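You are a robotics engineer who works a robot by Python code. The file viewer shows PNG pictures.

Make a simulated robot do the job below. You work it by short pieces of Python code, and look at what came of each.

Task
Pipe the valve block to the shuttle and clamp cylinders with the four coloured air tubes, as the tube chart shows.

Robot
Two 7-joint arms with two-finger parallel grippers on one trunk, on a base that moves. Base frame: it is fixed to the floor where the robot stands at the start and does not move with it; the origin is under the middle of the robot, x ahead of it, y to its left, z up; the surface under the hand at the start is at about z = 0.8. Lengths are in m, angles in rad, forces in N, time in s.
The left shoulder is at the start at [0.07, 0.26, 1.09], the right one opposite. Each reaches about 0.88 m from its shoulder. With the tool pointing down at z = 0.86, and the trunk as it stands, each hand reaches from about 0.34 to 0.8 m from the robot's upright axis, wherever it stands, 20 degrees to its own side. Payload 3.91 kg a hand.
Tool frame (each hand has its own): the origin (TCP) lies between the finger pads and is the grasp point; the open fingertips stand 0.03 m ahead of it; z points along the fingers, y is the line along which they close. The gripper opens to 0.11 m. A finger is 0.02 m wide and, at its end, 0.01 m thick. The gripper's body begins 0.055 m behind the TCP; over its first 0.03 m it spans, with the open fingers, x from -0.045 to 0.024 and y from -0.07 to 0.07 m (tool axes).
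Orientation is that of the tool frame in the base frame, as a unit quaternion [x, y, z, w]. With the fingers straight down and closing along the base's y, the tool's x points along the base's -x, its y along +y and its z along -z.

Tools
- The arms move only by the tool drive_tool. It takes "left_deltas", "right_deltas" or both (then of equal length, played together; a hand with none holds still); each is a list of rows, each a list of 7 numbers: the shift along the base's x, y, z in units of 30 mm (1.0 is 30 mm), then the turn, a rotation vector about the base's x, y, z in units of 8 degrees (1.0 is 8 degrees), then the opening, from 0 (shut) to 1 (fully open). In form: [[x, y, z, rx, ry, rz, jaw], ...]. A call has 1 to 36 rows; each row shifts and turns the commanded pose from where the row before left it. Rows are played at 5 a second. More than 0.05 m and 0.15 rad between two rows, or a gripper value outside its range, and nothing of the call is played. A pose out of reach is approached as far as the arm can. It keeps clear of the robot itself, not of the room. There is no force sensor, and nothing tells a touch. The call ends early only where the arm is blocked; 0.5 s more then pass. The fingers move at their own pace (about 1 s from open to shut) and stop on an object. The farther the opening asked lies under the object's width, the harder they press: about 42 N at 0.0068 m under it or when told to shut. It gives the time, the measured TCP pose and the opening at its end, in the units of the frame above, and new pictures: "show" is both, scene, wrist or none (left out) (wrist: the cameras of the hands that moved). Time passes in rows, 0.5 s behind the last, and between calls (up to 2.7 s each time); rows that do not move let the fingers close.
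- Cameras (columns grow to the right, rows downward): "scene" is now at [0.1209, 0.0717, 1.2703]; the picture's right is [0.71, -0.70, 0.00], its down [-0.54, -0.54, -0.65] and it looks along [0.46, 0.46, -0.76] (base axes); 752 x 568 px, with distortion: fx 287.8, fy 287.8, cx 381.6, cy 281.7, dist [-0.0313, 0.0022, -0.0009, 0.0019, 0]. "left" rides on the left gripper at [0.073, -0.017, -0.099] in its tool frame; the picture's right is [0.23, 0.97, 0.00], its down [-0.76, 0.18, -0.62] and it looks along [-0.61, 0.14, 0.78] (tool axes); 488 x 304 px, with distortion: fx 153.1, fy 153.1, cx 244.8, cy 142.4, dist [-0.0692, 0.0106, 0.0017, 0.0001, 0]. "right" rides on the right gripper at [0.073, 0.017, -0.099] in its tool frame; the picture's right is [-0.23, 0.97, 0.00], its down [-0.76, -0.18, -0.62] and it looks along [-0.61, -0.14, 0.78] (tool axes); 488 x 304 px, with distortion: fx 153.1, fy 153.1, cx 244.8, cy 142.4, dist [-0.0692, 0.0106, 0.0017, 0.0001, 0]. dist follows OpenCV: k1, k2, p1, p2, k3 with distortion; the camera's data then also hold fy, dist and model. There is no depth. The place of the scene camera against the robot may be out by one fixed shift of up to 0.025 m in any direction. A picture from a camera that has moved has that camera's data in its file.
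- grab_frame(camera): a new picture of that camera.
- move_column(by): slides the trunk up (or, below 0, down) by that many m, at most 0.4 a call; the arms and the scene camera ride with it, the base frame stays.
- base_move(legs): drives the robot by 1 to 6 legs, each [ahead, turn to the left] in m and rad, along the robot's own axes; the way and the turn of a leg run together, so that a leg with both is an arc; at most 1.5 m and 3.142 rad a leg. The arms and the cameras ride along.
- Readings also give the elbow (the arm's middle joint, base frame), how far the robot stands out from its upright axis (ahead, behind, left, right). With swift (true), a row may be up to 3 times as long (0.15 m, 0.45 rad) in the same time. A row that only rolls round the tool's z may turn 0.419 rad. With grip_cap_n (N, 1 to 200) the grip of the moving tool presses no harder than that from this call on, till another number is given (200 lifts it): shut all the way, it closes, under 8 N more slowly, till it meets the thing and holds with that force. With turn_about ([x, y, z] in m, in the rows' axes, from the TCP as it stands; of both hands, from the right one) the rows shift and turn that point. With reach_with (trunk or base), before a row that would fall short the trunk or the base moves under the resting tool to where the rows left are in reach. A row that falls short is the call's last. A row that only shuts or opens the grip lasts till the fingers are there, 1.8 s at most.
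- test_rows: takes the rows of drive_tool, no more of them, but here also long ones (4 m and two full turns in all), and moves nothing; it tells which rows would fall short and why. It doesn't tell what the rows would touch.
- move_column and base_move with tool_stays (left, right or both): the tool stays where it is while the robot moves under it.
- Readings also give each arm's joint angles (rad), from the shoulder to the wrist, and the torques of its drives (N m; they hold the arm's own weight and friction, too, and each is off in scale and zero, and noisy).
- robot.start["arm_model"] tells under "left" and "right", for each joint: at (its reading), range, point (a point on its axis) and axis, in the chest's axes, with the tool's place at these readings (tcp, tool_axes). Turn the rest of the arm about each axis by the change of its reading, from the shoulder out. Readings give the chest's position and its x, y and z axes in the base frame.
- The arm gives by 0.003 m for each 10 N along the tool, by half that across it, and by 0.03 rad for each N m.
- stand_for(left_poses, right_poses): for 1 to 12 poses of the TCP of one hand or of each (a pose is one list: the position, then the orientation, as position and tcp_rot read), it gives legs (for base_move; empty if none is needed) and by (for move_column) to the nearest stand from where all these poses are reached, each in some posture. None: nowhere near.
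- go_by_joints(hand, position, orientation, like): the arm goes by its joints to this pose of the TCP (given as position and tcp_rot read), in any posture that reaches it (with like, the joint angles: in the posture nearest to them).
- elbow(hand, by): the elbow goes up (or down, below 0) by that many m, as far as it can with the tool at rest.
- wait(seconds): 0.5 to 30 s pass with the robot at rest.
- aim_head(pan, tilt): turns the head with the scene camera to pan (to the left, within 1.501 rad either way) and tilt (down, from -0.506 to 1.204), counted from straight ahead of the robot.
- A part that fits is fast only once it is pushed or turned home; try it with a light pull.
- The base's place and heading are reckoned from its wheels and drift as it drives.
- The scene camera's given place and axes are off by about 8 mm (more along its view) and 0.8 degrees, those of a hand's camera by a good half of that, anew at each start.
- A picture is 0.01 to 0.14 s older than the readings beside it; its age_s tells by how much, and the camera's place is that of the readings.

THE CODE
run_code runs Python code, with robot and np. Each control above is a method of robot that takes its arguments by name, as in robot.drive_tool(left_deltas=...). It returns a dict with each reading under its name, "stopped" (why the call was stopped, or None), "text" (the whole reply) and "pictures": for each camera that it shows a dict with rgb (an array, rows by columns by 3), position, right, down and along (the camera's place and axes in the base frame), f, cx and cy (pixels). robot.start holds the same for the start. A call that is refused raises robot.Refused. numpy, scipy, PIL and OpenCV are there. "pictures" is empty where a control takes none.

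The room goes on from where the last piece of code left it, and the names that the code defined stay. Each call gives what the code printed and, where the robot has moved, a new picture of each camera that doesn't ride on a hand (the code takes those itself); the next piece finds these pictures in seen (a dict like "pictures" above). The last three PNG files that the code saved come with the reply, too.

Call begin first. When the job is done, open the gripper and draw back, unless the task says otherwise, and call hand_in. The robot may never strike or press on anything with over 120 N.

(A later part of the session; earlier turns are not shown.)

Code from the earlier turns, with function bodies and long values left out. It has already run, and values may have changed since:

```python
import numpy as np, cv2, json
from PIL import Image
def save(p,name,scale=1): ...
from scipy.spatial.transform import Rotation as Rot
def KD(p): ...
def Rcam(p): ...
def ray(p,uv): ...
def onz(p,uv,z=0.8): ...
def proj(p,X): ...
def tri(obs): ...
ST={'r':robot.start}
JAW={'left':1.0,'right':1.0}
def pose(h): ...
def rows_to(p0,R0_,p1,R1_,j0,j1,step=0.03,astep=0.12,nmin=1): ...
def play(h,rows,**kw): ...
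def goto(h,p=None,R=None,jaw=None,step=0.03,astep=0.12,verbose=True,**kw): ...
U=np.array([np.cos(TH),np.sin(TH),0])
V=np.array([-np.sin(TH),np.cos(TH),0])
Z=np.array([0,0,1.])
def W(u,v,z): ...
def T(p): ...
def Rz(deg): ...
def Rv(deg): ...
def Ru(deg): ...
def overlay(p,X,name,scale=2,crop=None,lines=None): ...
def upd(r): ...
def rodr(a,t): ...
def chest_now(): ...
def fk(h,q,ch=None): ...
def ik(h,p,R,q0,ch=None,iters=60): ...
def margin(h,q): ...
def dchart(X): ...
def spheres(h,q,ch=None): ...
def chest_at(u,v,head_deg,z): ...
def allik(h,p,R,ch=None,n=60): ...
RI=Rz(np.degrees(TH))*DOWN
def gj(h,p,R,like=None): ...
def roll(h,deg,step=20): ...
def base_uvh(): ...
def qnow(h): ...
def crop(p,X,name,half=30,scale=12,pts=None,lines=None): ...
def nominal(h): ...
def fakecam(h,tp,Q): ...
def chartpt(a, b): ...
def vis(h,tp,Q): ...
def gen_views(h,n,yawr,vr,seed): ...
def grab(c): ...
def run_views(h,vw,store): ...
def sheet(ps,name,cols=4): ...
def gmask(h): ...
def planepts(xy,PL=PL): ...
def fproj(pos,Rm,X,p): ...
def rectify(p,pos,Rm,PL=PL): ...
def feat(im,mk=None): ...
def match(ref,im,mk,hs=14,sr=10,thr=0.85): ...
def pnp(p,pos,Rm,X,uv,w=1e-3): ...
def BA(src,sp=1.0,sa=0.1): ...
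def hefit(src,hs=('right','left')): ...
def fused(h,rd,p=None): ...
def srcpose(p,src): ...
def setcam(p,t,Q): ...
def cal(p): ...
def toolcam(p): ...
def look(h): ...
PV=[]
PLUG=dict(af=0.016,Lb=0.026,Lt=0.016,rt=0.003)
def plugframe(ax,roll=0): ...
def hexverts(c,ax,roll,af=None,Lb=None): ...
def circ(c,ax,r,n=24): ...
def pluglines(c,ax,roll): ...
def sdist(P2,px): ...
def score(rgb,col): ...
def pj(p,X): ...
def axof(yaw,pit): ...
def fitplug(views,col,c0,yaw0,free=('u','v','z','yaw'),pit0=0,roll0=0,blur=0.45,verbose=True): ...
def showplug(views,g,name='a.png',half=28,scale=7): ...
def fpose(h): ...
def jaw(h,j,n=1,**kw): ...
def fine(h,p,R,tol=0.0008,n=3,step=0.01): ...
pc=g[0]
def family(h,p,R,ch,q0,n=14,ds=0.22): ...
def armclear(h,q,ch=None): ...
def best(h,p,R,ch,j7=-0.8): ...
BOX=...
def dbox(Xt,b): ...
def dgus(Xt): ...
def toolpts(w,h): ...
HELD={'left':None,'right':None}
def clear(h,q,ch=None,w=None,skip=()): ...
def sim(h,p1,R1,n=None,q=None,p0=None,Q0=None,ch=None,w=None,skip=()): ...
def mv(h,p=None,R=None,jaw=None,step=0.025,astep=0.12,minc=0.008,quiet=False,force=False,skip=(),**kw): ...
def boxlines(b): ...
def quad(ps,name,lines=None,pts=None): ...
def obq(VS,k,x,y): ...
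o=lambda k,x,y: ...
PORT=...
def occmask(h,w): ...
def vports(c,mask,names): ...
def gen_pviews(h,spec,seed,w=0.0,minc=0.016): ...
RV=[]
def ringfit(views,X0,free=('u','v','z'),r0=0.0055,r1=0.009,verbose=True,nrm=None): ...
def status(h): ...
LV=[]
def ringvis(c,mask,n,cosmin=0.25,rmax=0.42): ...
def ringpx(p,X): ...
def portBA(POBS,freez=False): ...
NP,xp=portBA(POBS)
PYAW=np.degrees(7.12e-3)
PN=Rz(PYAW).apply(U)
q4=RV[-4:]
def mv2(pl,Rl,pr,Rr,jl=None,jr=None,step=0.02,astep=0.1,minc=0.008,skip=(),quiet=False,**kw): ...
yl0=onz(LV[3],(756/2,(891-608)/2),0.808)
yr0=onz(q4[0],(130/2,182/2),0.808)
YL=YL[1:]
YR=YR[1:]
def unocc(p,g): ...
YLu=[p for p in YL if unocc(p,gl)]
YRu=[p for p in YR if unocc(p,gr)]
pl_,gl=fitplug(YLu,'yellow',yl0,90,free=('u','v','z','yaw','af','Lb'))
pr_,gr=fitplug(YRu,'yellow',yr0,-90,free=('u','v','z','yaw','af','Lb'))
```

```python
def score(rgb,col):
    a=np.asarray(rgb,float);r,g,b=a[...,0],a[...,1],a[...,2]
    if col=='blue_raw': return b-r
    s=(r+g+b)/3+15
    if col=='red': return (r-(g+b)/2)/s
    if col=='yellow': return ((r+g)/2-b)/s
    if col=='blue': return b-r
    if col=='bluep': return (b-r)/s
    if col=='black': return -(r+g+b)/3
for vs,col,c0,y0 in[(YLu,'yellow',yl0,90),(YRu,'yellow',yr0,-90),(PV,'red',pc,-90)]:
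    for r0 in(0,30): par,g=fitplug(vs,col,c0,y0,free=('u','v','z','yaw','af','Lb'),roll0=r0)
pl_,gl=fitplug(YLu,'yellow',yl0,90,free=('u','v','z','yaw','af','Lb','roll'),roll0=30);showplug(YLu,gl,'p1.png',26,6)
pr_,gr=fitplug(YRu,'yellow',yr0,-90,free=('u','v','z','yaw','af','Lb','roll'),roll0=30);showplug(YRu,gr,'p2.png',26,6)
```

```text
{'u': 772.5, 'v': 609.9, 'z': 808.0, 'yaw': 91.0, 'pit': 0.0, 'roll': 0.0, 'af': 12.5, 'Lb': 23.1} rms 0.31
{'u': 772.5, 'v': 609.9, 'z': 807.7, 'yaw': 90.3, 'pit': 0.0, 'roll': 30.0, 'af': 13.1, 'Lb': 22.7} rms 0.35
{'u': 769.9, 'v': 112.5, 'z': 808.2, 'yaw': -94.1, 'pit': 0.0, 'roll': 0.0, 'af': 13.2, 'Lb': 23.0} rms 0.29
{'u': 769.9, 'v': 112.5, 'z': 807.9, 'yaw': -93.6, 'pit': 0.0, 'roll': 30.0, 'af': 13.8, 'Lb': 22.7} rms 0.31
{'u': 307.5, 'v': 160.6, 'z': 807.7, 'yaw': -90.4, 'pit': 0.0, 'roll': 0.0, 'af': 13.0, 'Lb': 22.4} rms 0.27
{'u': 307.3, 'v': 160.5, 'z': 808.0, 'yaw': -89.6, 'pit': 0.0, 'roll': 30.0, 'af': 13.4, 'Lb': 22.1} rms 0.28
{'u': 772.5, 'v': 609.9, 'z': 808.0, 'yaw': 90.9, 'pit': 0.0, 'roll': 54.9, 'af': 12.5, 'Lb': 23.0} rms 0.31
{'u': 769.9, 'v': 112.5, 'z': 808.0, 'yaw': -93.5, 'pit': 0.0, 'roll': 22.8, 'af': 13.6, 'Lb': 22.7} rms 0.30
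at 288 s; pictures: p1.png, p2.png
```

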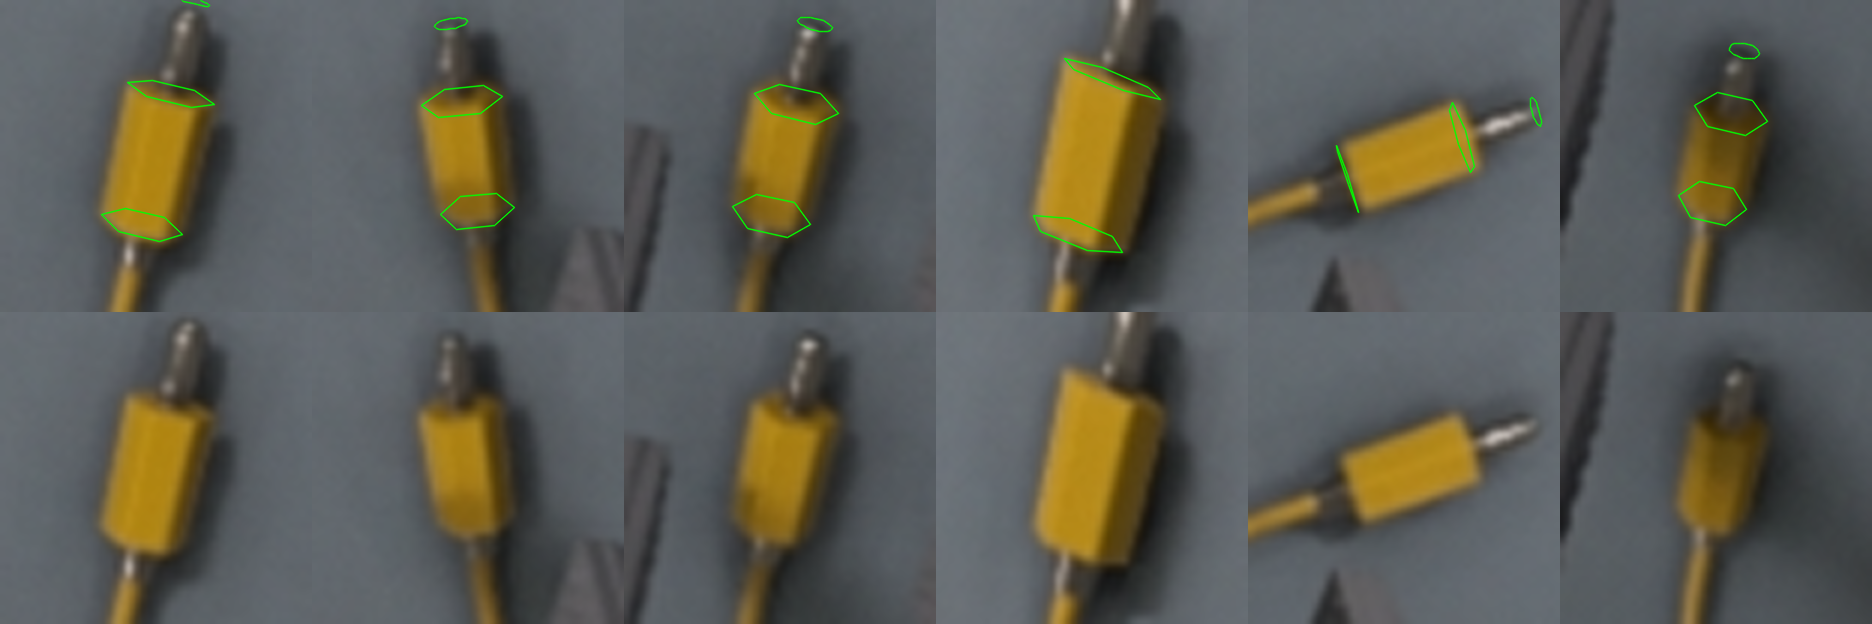

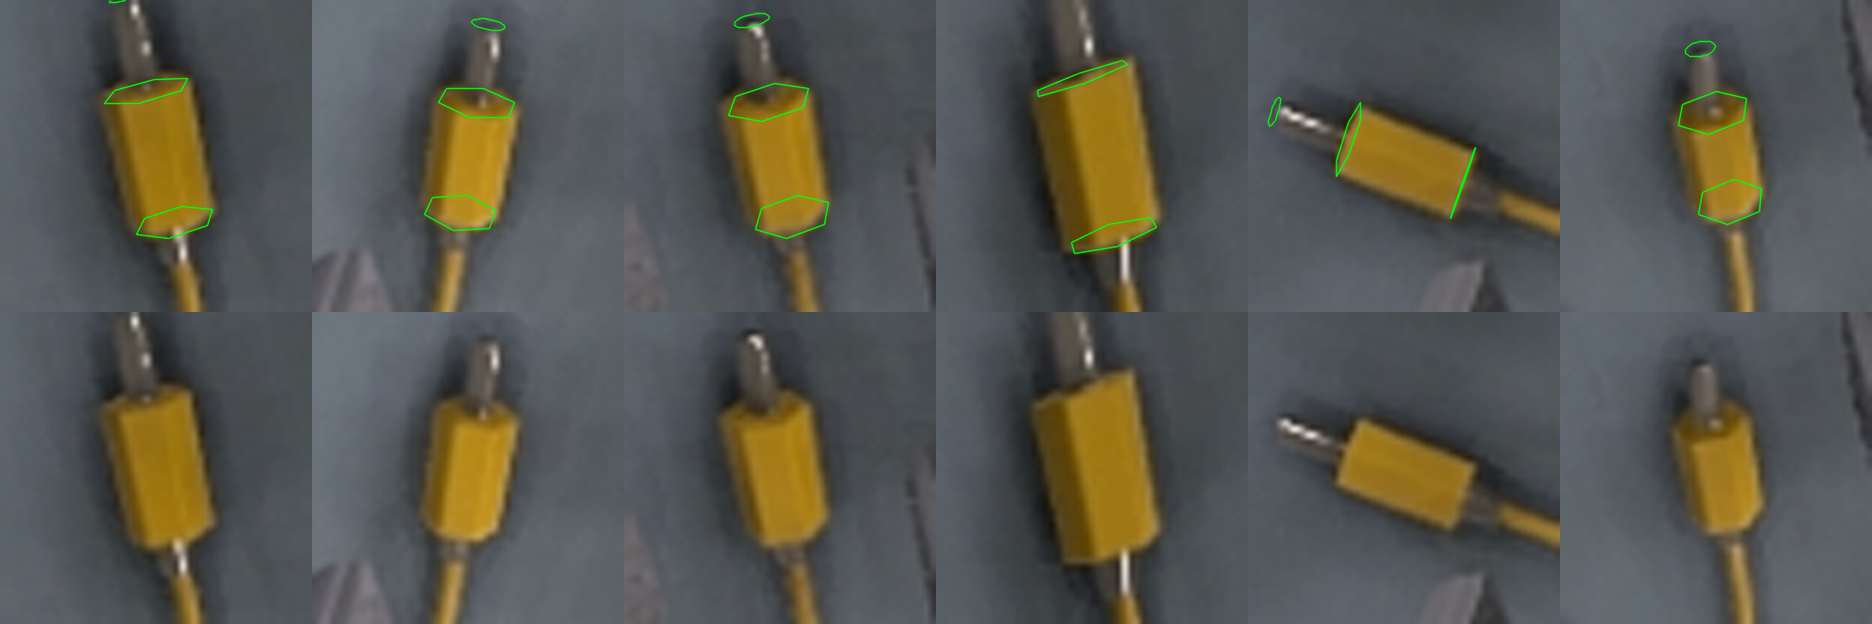

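```python
PLUG.update(af=0.0133,Lb=0.0225,Lt=0.014)
ZP=0.8079;ZG=0.0255;XG=0.003
def gripQ(ax):
    x=np.r_[ax[:2],0];x/=np.linalg.norm(x);return Rot.from_matrix(np.c_[x,np.cross(-Z,x),-Z])
def grippose(g,dz=0):
    Q=gripQ(g[1]);return np.r_[g[0][:2],ZP+ZG+dz]-Q.apply([XG,0,0]),Q
def fine2(tg,tol=0.0008,n=3,step=0.008):
    for i in range(n):
        rows={};m=1
        for h,(p,R) in tg.items():
            t,Q=fpose(h);rows[h]=(t,Q,p,R);m=max(m,len(rows_to(t,Q,p,R,0,0,step)))
        if all(np.linalg.norm(r[0]-r[2])<tol and (r[3]*r[1].inv()).magnitude()<0.007 for r in rows.values()):break
        r=upd(robot.drive_tool(**{h+'_deltas':[[float(x) for x in w] for w in rows_to(*a,JAW[h],JAW[h],step,0.1,m)] for h,a in rows.items()}))
        if r.get('short') or r.get('stopped'): raise Exception('short/stopped')
    for h,(p,R) in tg.items():
        t,Q=fpose(h);print('  fine',h,T(t),'err',np.round(T(t-p)*1000,1),np.round(T((Q*R.inv()).as_rotvec(degrees=True)),2))
def jaw2(jl,jr,**kw):
    r=upd(robot.drive_tool(left_deltas=[[0,0,0,0,0,0,jl]],right_deltas=[[0,0,0,0,0,0,jr]],**kw));JAW.update(left=jl,right=jr);print('widths',r['left_width'],r['right_width'])
def handview(p,half=34,scale=10,c=None,ax=None):
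    tc=toolcam(p);c=np.array([XG,0,ZG]) if c is None else c;ax=np.array([1.,0,0]) if ax is None else ax
    return crop(tc,np.array([0.006,0,0.025]),'t.jpg',half,scale,[c+ax*(PLUG['Lb']/2+PLUG['Lt'])],[pluglines(c,ax,np.pi/6)[0]])[0]
mv2(*grippose(gl,0.03),*grippose(gr,0.03),0.33,0.33)
fine2(dict(left=grippose(gl,0.012),right=grippose(gr,0.012)),n=2)
fine2(dict(left=grippose(gl),right=grippose(gr)),n=2)
B0={h:look(h) for h in('left','right')}
for h in B0: print(h,'fused z',B0[h]['tcp'][2])
Image.fromarray(np.hstack([handview(B0[h]) for h in B0])).save('p1.png')
```

```text
err [-1.5 -0.6 -1.7] sim 0.032 finger-table left uvz [0.7711 0.6064 0.8617] q [ 1.35  0.65 -1.96  1.44 -1.03 -0.12  0.78] clear 0.032 finger-table | chart 0.169 upper w 0.0358 cz 1.3345
  err [-0.3  0.3 -0.1] sim 0.032 finger-table right uvz [0.7698 0.1158 0.8633] q [ 1.36  0.3  -2.    1.46 -1.06 -0.15  1.24] clear 0.033 finger-table | chart 0.202 body w 0.036 cz 1.3345
  fine left [0.773  0.6061 0.8441] err [ 0.4 -0.9 -1.3] [0.09 0.21 0.12]
  fine right [0.7704 0.1148 0.8445] err [ 0.3 -0.7 -0.9] [-0.1   0.23 -0.16]
  fine left [0.7721 0.6065 0.8337] err [-0.4 -0.5  0.3] [0.06 0.13 0.01]
  fine right [0.769  0.1147 0.8339] err [-1.1 -0.8  0.5] [ 0.49 -0.37 -0.09]
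left fused z 0.8335848662847631
right fused z 0.8332371525969203
at 294 s; pictures: scene, p1.png
```

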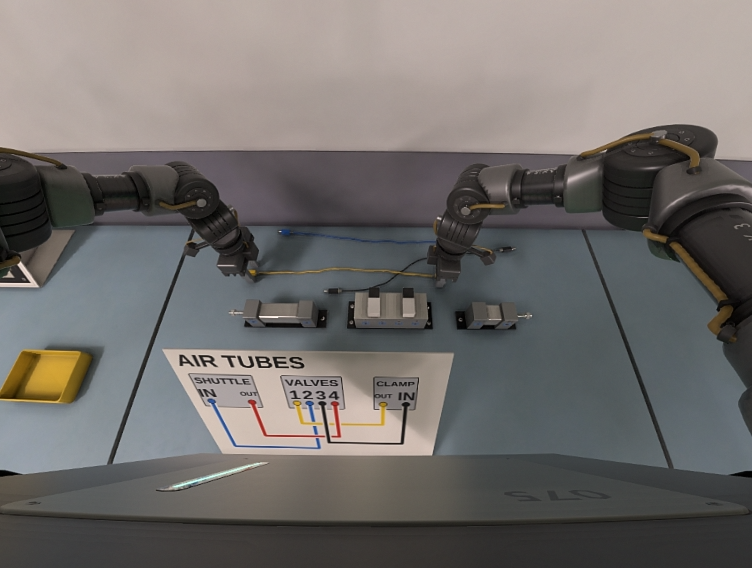

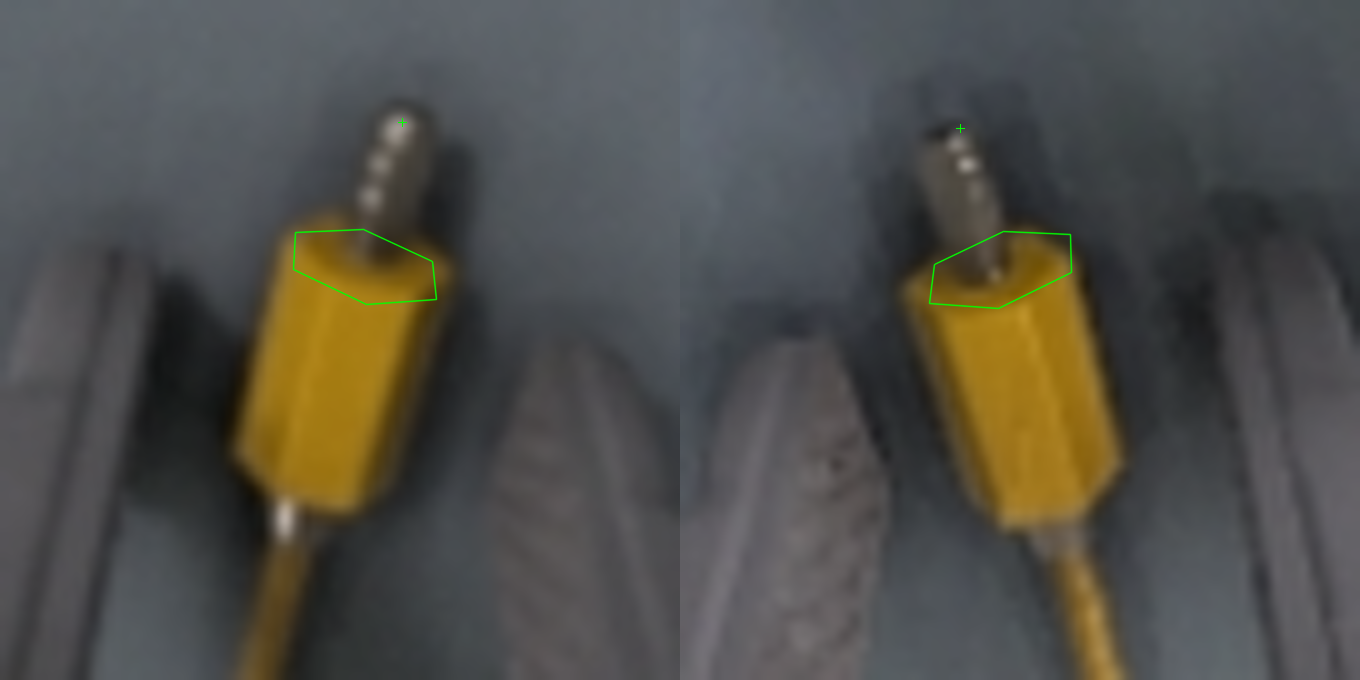

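```python
def handview(p,half=34,scale=10,c=None,ax=None):
    tc=toolcam(p);c=np.array([XG,0,ZG]) if c is None else c;ax=np.array([1.,0,0]) if ax is None else ax
    return crop(tc,np.array([0.006,0,0.025]),'t.jpg',half,scale,[c+ax*(PLUG['Lb']/2+PLUG['Lt'])],[pluglines(c,ax,0)[0]])[0]
jaw2(0,0)
B1={h:look(h) for h in('left','right')}
HELD.update(left='yellow',right='yellow')
pl,Ql=pose('left');pr,Qr=pose('right')
mv2(pl+W(0,-0.008,0.04),Ql,pr+W(0,0.008,0.04),Qr,step=0.01,skip=('table',))
B2={h:look(h) for h in('left','right')}
for h in B0: print(h,'fused z',B1[h]['tcp'][2])
Image.fromarray(np.vstack([np.hstack([handview(B[h],30,10) for B in(B0,B1,B2)]) for h in B0])).save('p1.png')
```

```text
widths 0.0146 0.0145
  err [ 3.3  0.3 -1.7] sim 0.042 body-shut left uvz [0.7746 0.5993 0.8714] q [ 1.37  0.64 -1.97  1.46 -1.05 -0.1   0.82] clear 0.040 plug-table | chart 0.173 upper w 0.0146 cz 1.3346
  err [1.2 0.8 0.3] sim 0.024 body-sol right uvz [0.7701 0.1234 0.8738] q [ 1.38  0.29 -1.99  1.47 -1.08 -0.13  1.27] clear 0.037 body-sol | chart 0.195 body w 0.0145 cz 1.3346
left fused z 0.8334769452590721
right fused z 0.8336379513604966
at 296 s; pictures: scene, p1.png
```

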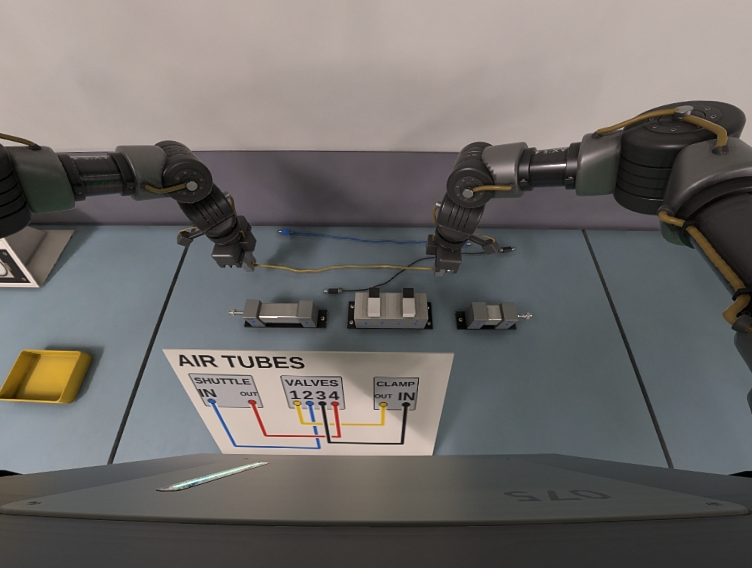

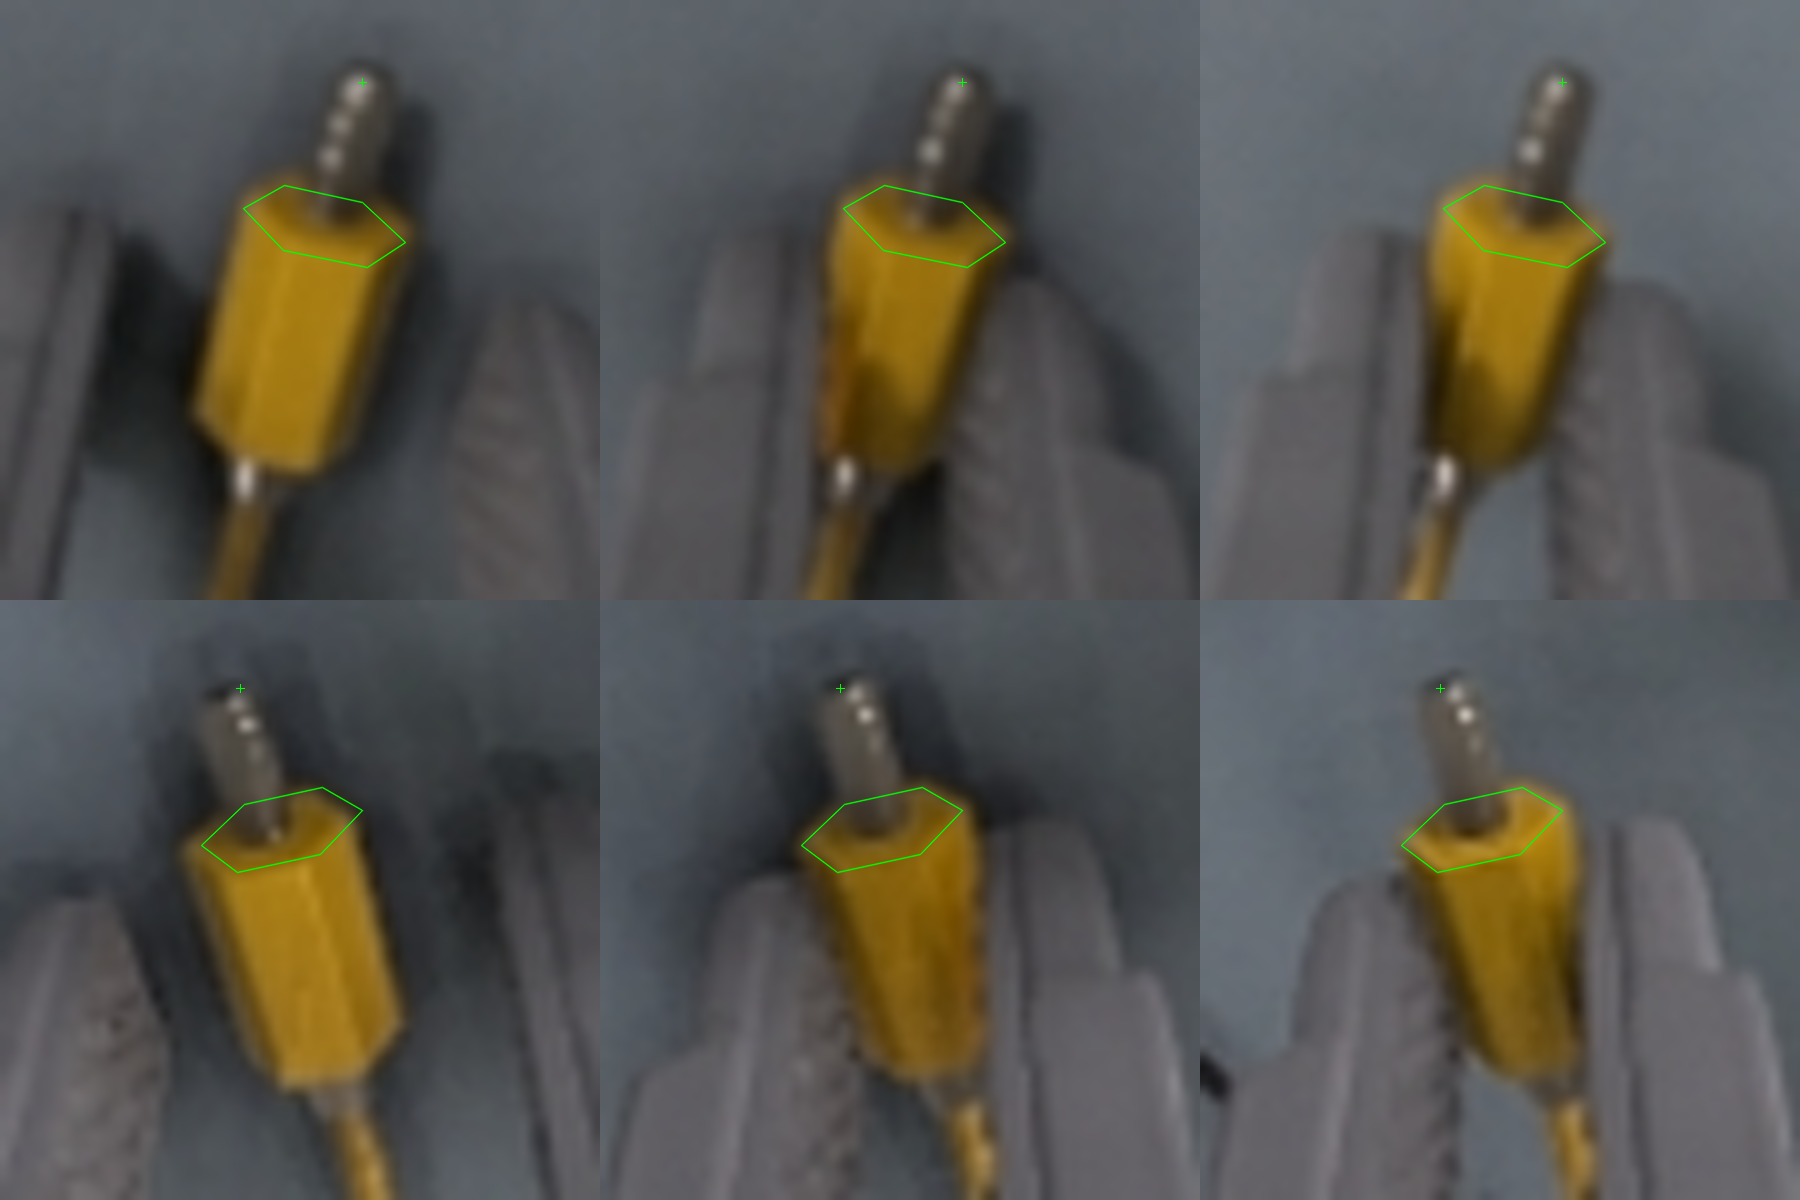

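```python
mv2(W(0.77,0.57,0.98),Rz(-105)*RI,W(0.77,0.115,0.98),Rz(105)*RI)
mv2(W(0.75,0.50,1.03),Rz(-140)*RI,W(0.75,0.09,1.03),Rz(140)*RI)
mv2(W(0.72,0.40,1.03),Rz(-179)*RI,W(0.72,0.04,1.03),Rz(179)*RI)
def scenezoom(name='s.png',box=(200,200,560,380),sc=5):
    S=grab('scene');overlay(S,None,name,sc,box);return S
S=scenezoom()
quad([look('left'),look('right')],'p1.png')
```

```text
err [-1.7  0.3 -1.3] sim 0.049 plug-table left uvz [0.7683 0.5703 0.9787] q [ 1.59  0.66 -1.94  1.7  -1.22 -0.03  0.75] clear 0.088 j5-wall | chart 0.170 body w 0.0146 cz 1.3346
  err [-0.2 -2.4 -2.2] sim 0.050 body-sol right uvz [0.7698 0.1126 0.9778] q [ 1.6   0.35 -1.96  1.7  -1.19 -0.02  1.1 ] clear 0.086 j5-wall | chart 0.175 body w 0.0145 cz 1.3346
  err [-0.1 -1.7  1.2] sim 0.092 j5-wall left uvz [0.7499 0.4983 1.0312] q [ 1.74  0.52 -1.99  1.86 -1.21  0.04  0.43] clear 0.100 cam-wall | chart 0.171 body w 0.0146 cz 1.3347
  err [-1.1  1.   2.2] sim 0.089 j5-wall right uvz [0.7489 0.091  1.0322] q [ 1.74  0.42 -1.98  1.87 -1.21  0.04  0.57] clear 0.101 cam-wall | chart 0.192 body w 0.0145 cz 1.3347
  err [0.1 0.8 1.6] sim 0.098 cam-wall left uvz [0.7201 0.4008 1.0316] q [ 1.76  0.29 -1.99  1.92 -1.17  0.05  0.02] clear 0.105 cam-wall | chart 0.171 body w 0.0146 cz 1.3314
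  err [ 0.6  0.9 -1.3] sim 0.099 cam-wall right uvz [0.7206 0.0409 1.0287] q [ 1.8   0.56 -2.07  2.03 -1.14  0.01 -0.11] clear 0.105 cam-wall | chart 0.183 body w 0.0145 cz 1.3314
at 302 s; pictures: scene, s.png, p1.png
```

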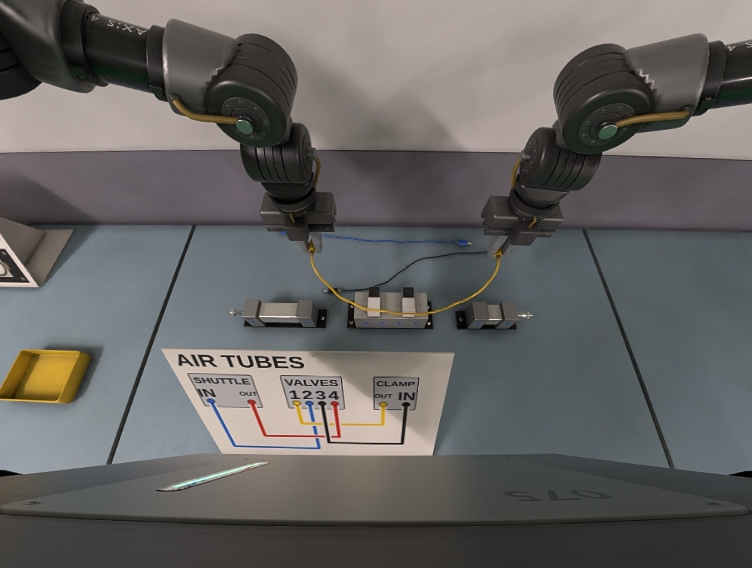

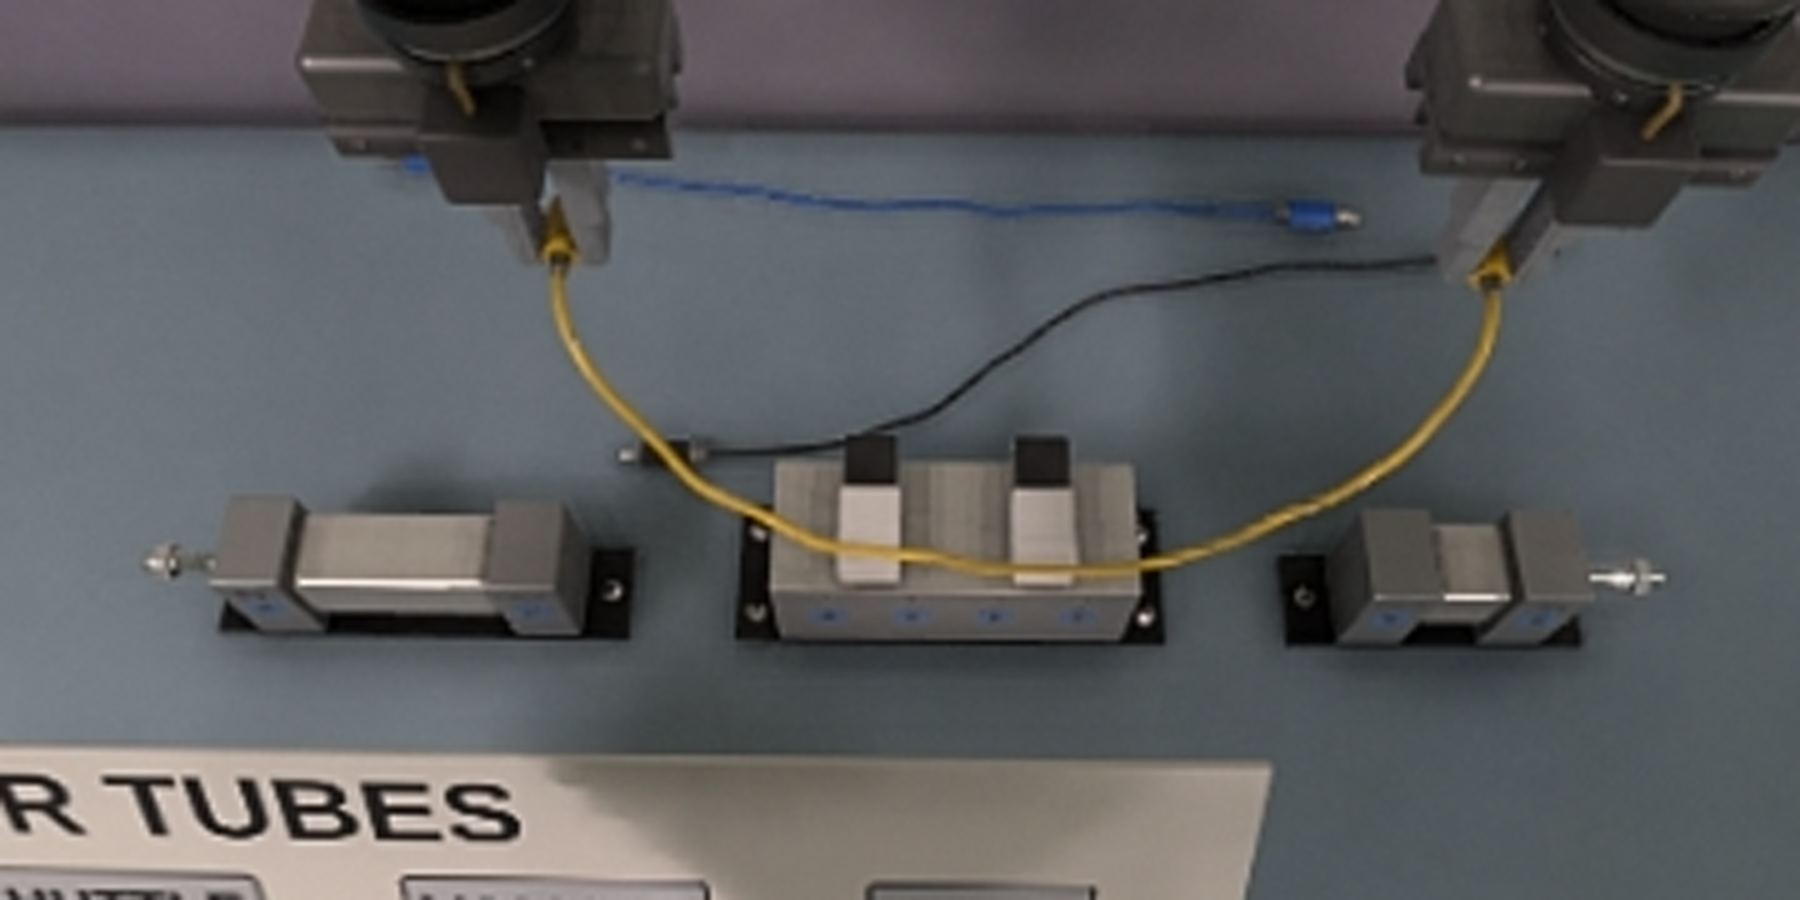

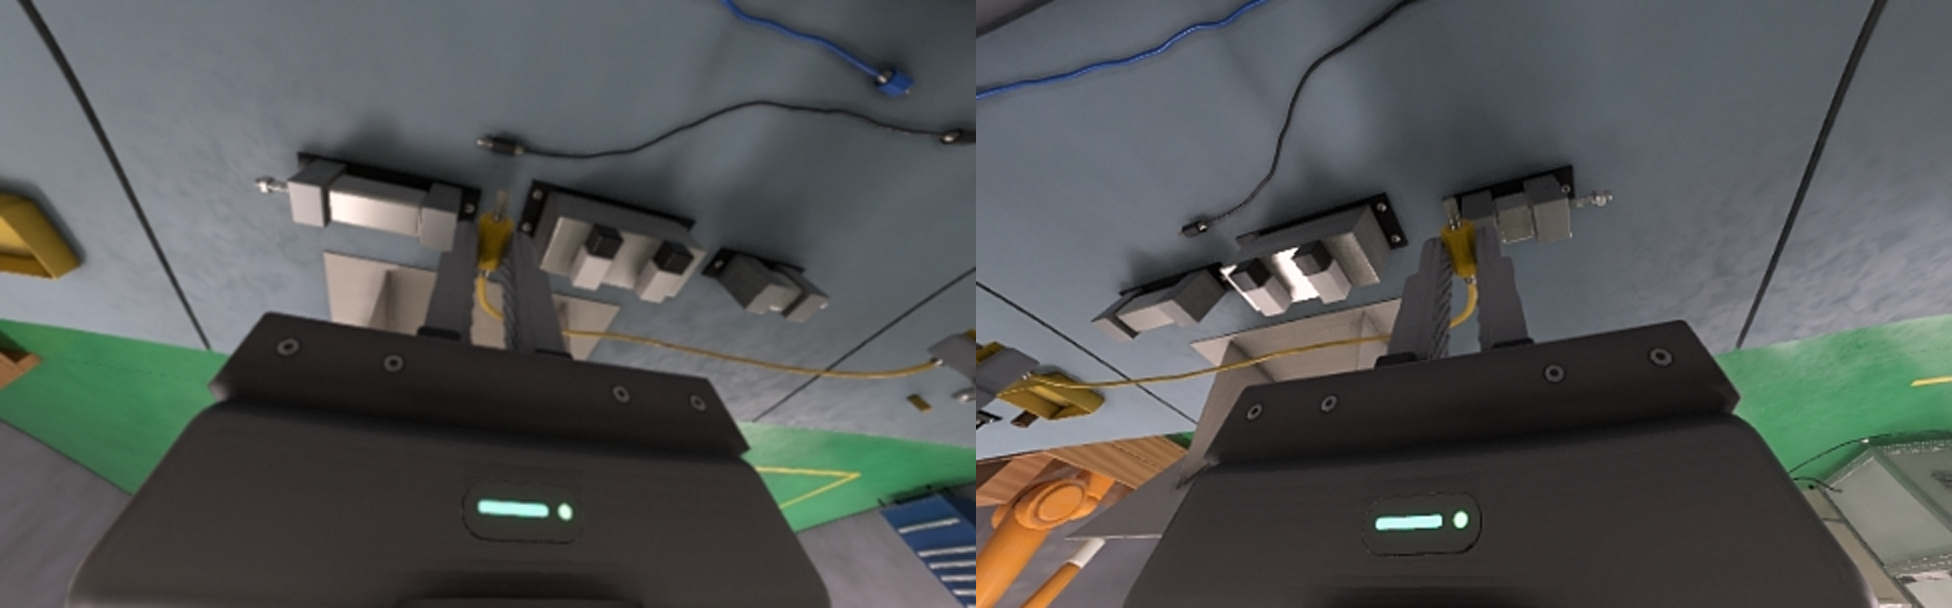

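```python
QI=gripQ(PN)
TIP={'left':np.array([0.0283,0,0.0256]),'right':np.array([0.0283,0,0.0256])}
def inspose(h,n,gap,dv=0,dz=0,Q=None):
    Q=QI if Q is None else Q
    return PORT[n]-PN*gap+V*dv+Z*dz-Q.apply(TIP[h]),Q
mv2(W(0.70,0.32,0.965),QI,W(0.69,-0.01,0.965),QI)
mv2(W(0.64,0.305,0.955),QI,W(0.62,-0.02,0.945),QI,step=0.015)
S=scenezoom('s1.png')
mv2(W(0.592,0.30,0.945),QI,W(0.55,0.0,0.915),QI,step=0.012)
S=scenezoom()
quad([look('left'),look('right')],'p1.png')
```

```text
err [ 1.3 -1.9 -1.6] sim 0.037 finger-sol left uvz [0.7013 0.3181 0.9634] q [ 1.6   0.07 -2.    1.77 -1.15 -0.05  0.1 ] clear 0.037 finger-sol | chart 0.145 body w 0.0146 cz 1.3314
  err [-0.6 -0.9  0.7] sim 0.059 plug-clamp right uvz [ 0.6894 -0.0109  0.9657] q [ 1.67  0.69 -2.14  2.06 -1.08 -0.16 -0.25] clear 0.060 plug-clamp | chart 0.168 body w 0.0145 cz 1.3314
  err [-1.3  1.   0.7] sim 0.025 plug-sol left uvz [0.6387 0.306  0.9557] q [ 1.58  0.02 -2.    1.95 -1.16 -0.14  0.32] clear 0.026 plug-sol | chart 0.085 body w 0.0146 cz 1.3274
  err [ 0.2  0.7 -0.2] sim 0.039 plug-clamp right uvz [ 0.6202 -0.0193  0.9448] q [ 1.62  0.74 -2.2   2.27 -1.07 -0.34 -0.14] clear 0.039 plug-clamp | chart 0.126 body w 0.0145 cz 1.3274
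  err [-1.9 -0.6  1.6] sim 0.020 plug-sol left uvz [0.5901 0.2994 0.9466] q [ 1.52 -0.05 -2.03  2.04 -1.18 -0.25  0.46] clear 0.022 plug-sol | chart 0.039 wrist w 0.0146 cz 1.3368
  err [1.1 0.6 0. ] sim 0.032 plug-clamp right uvz [0.5511 0.0006 0.915 ] q [ 1.42  0.67 -2.2   2.38 -1.11 -0.59  0.04] clear 0.051 plug-clamp | chart 0.082 body w 0.0145 cz 1.3368
at 307 s; pictures: scene, s1.png, s.png, p1.png
```

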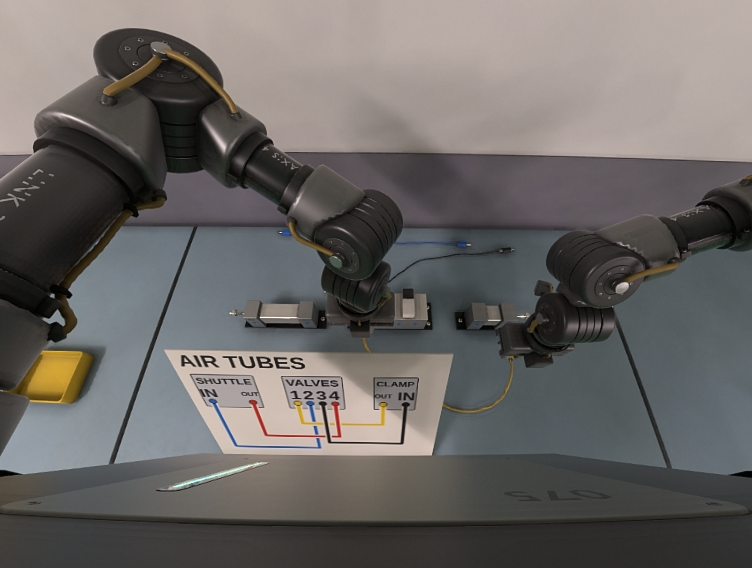

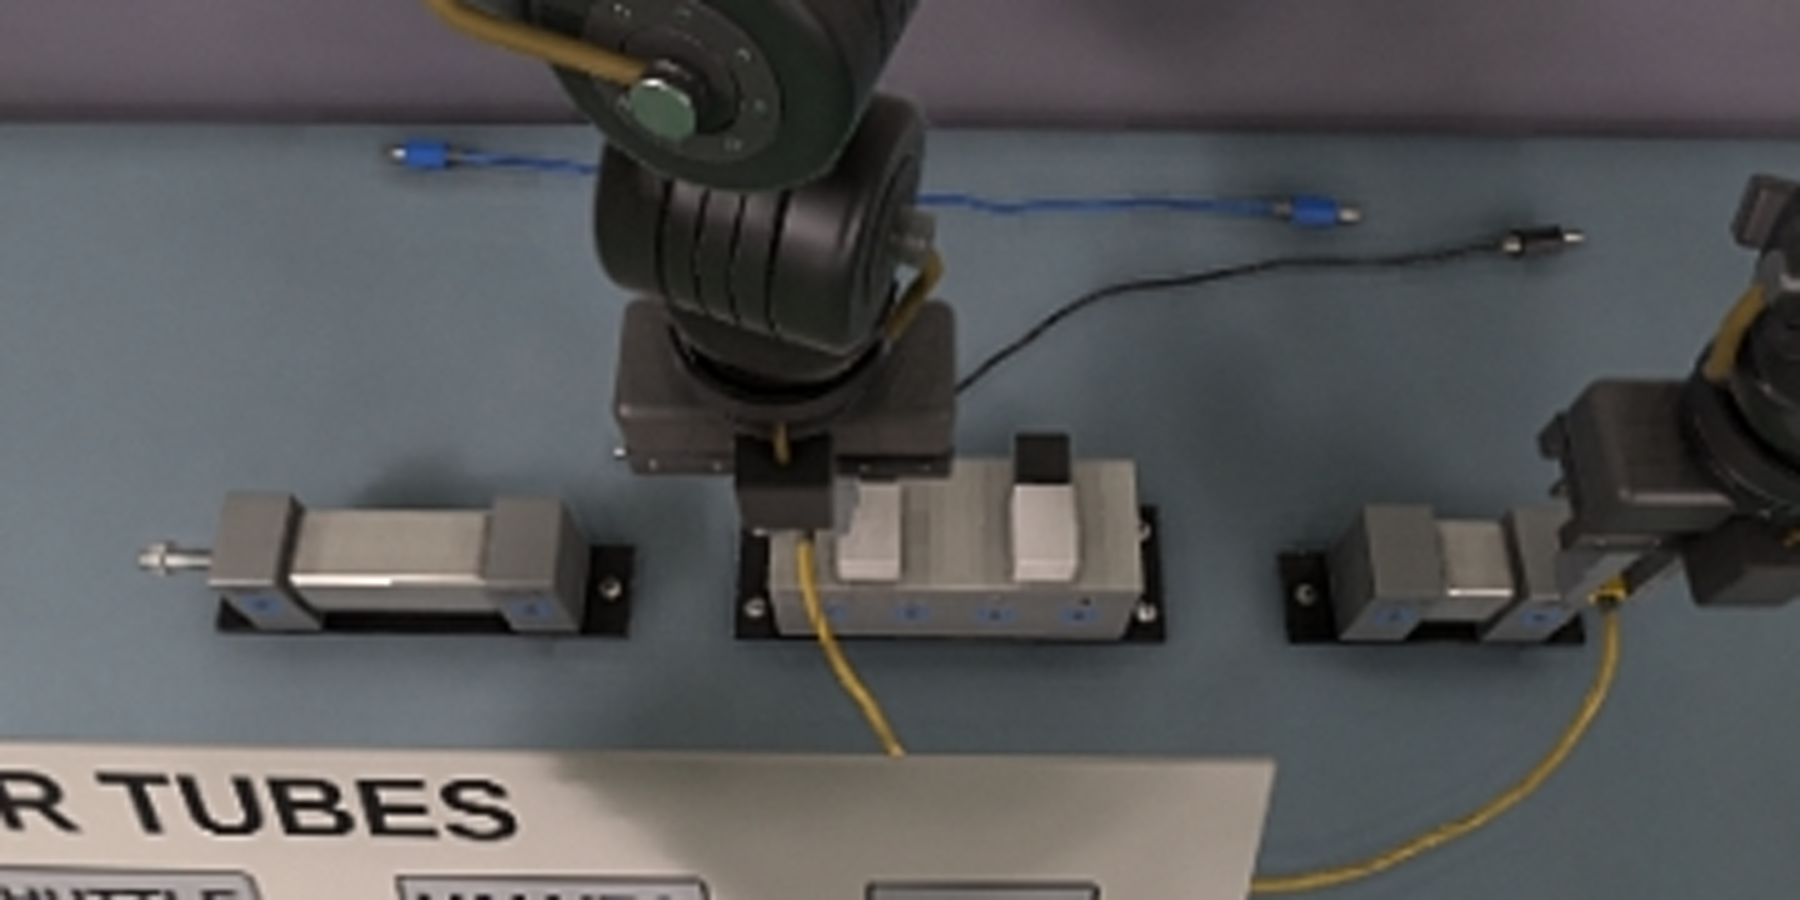

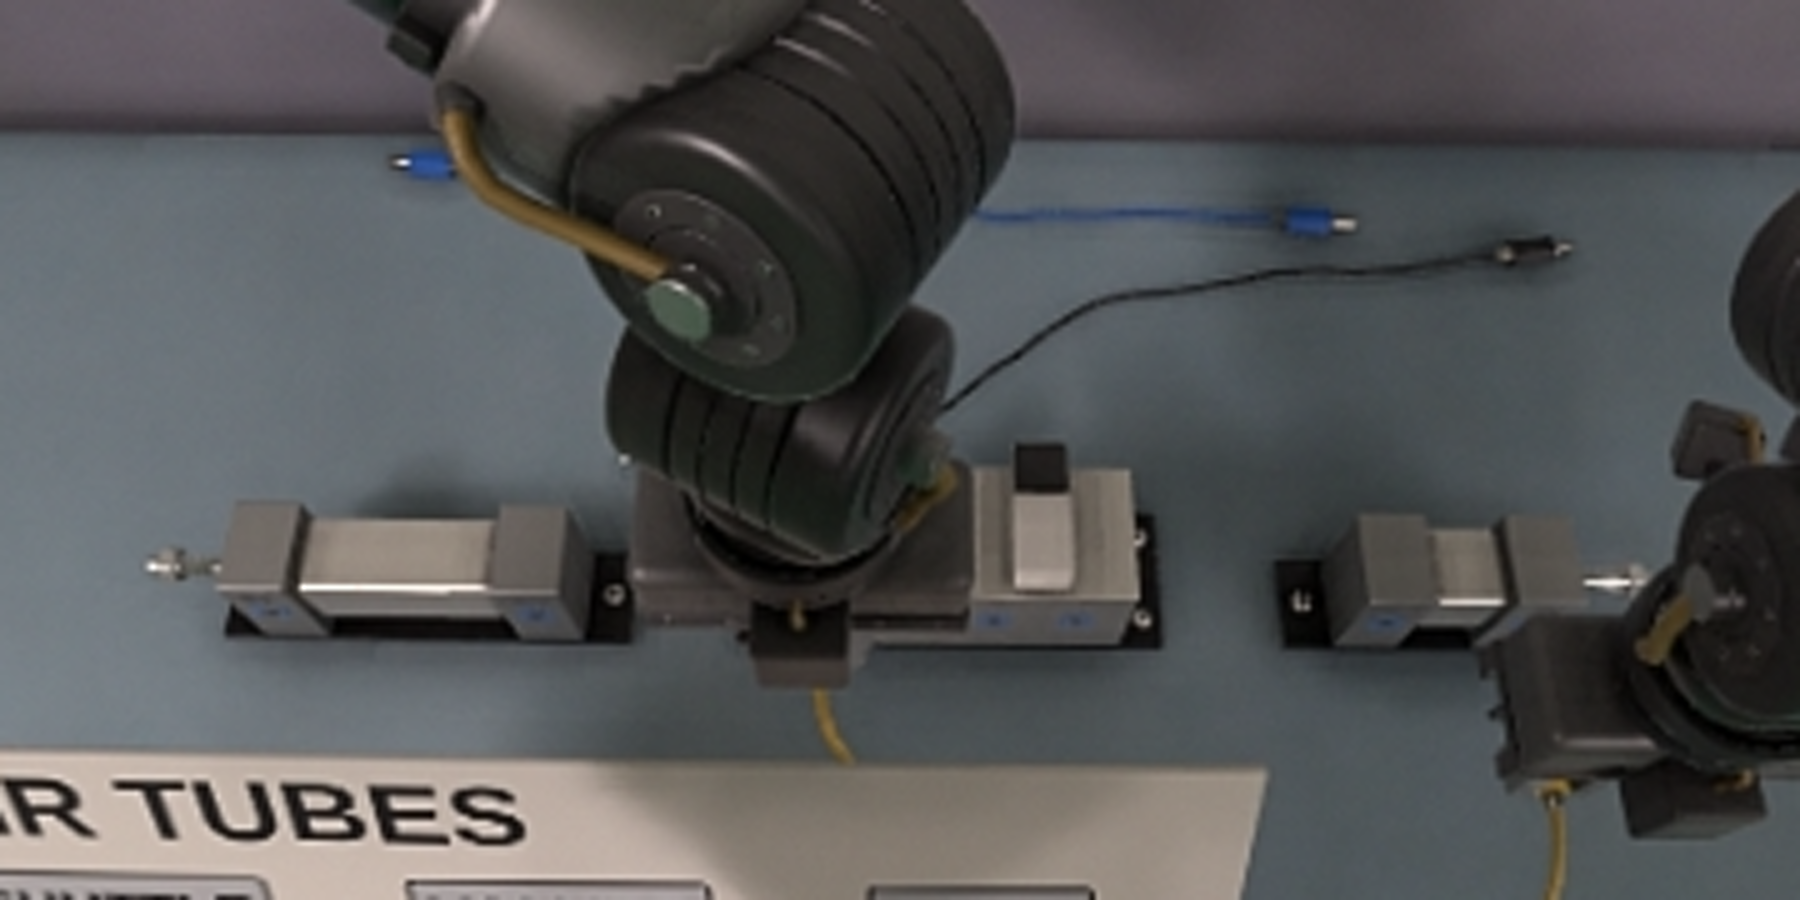

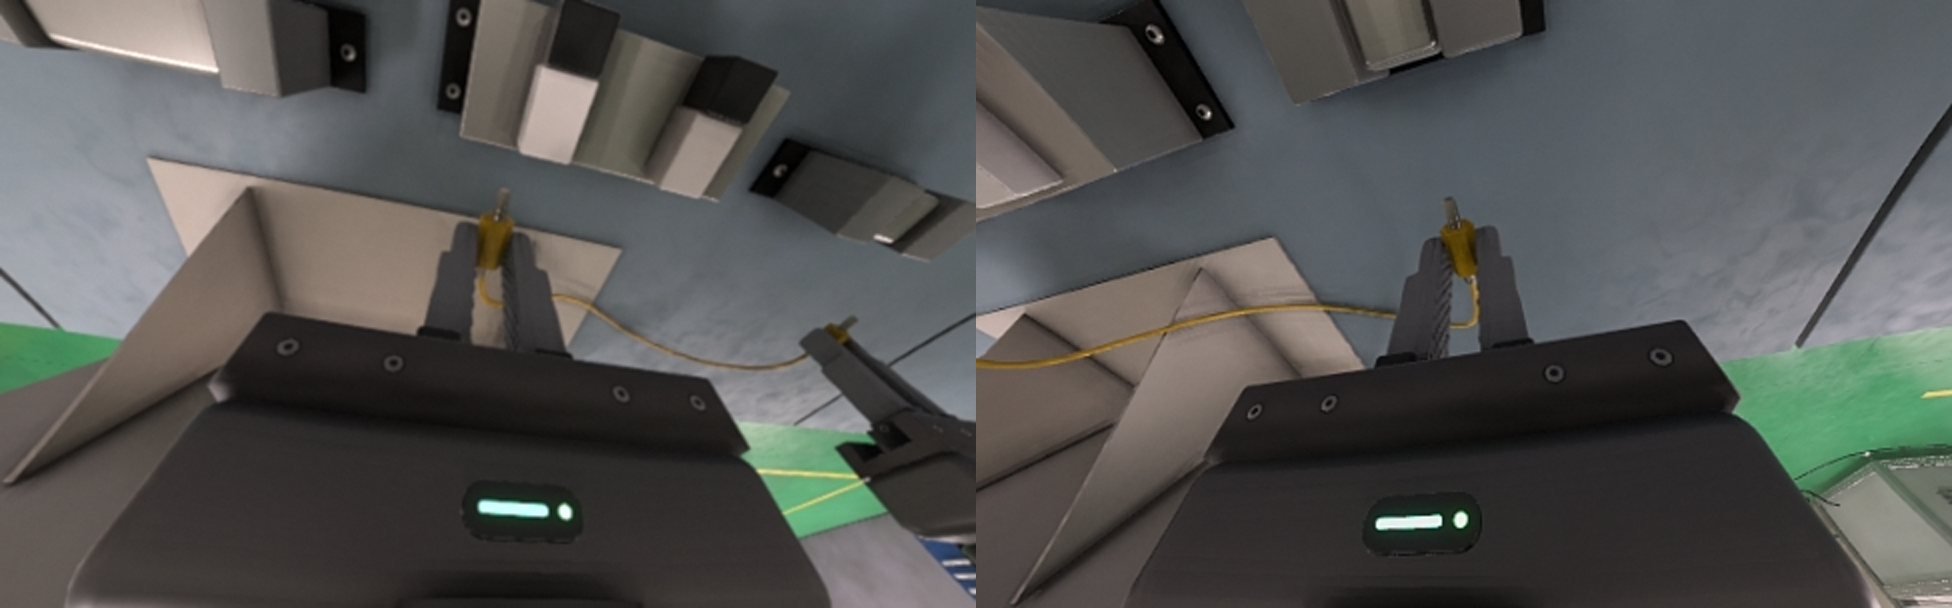

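```python
for yw in(130,145,160,175):
    for u in(0.49,0.52):
        p=W(u,0.05,0.865);Q=Rz(yw)*RI;c=fakecam('right',p,Q);uv=pj(c,PORT['V1']);m=occmask('right',0.0145)
        q,ok=ik('right',p,Q,qnow('right'))
        print(yw,u,T(c['position']),np.round(uv),0<uv[0]<487 and not m[int(uv[1]),int(uv[0])],'px/mm z',np.round(np.linalg.norm(pj(c,PORT['V1']+Z*.001)-uv),2),'u',np.round(np.linalg.norm(pj(c,PORT['V1']+U*.001)-uv),2),clear('right',q))
p,Q=inspose('left','V1',0.008)
mv2(p+Z*0.03,Q,W(0.53,0.03,0.88),Rz(165)*RI,step=0.012,skip=('valve','sol'))
mv2(p,Q,W(0.51,0.05,0.865),Rz(150)*RI,step=0.01,skip=('valve','sol'))
fine2(dict(left=(p,Q)),n=2)
def tipworld(h):
    t,Q=fpose(h);return t+Q.apply(TIP[h])
def sideview(hobs,n,h,half=22,scale=16):
    o=look(hobs);return crop(o,PORT[n]-PN*0.012,'t.jpg',half,scale,[tipworld(h)],[circ(PORT[n],PN,0.0087)])[0],crop(o,PORT[n]-PN*0.012,'t.jpg',half,scale)[0],o
a,b,o=sideview('right','V1','left')
Image.fromarray(np.hstack([a,b])).save('p2.png')
quad([look('left'),o],'p1.png')
```

```text
130 0.49 [ 0.5221 -0.019   0.9643] [105. 208.] True px/mm z 0.67 u 0.65 (np.float64(0.03099982264806933), 'plug-table')
130 0.52 [ 0.5521 -0.019   0.9643] [123. 212.] False px/mm z 0.64 u 0.63 (np.float64(0.030998598589368043), 'plug-table')
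145 0.49 [ 0.5388 -0.0083  0.9643] [ 58. 183.] True px/mm z 0.85 u 0.85 (np.float64(0.023400562406570867), 'body-chart')
145 0.52 [ 0.5688 -0.0083  0.9643] [ 81. 192.] True px/mm z 0.77 u 0.78 (np.float64(0.03100586028176766), 'plug-table')
160 0.49 [0.5523 0.0063 0.9643] [ -4. 144.] False px/mm z 1.4 u 1.44 (np.float64(0.01913594241945204), 'body-chart')
160 0.52 [0.5823 0.0063 0.9643] [ 30. 160.] True px/mm z 1.06 u 1.1 (np.float64(0.030412311948276028), 'body-chart')
175 0.49 [0.5614 0.0239 0.9643] [-156.   63.] False px/mm z 5.7 u 5.88 (np.float64(0.0288659175732667), 'body-chart')
175 0.52 [0.5914 0.0239 0.9643] [-52. 106.] False px/mm z 2.4 u 2.49 (np.float64(0.028733842833088132), 'body-chart')
  err [1.5 1.2 0.3] sim 0.027 body-chart left uvz [0.5914 0.3011 0.8986] q [ 1.42 -0.04 -2.09  1.93 -1.13 -0.32  0.36] clear 0.005 plug-valve | chart 0.033 j6 w 0.0146 cz 1.3368
  err [ 0.3 -0.7 -1.2] sim 0.046 body-chart right uvz [0.5303 0.0293 0.8788] q [ 1.3   0.53 -2.22  2.33 -1.11 -0.69  0.41] clear 0.045 plug-table | chart 0.056 j6 w 0.0145 cz 1.3368
  err [ 2.  -2.  -1.8] sim 0.025 j6-chart left uvz [0.592  0.2978 0.8665] q [ 1.35 -0.05 -2.12  1.85 -1.1  -0.35  0.3 ] clear 0.007 plug-valve | chart 0.029 j6 w 0.0146 cz 1.3368
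  err [-2.   0.8  0.3] sim 0.031 plug-table right uvz [0.508  0.0508 0.8653] q [ 1.24  0.44 -2.23  2.32 -1.14 -0.76  0.78] clear 0.031 body-chart | chart 0.036 j6 w 0.0145 cz 1.3368
  fine left [0.5903 0.2999 0.8688] err [0.3 0.1 0.5] [ 0.05  0.01 -0.27]
at 311 s; pictures: scene, p2.png, p1.png
```

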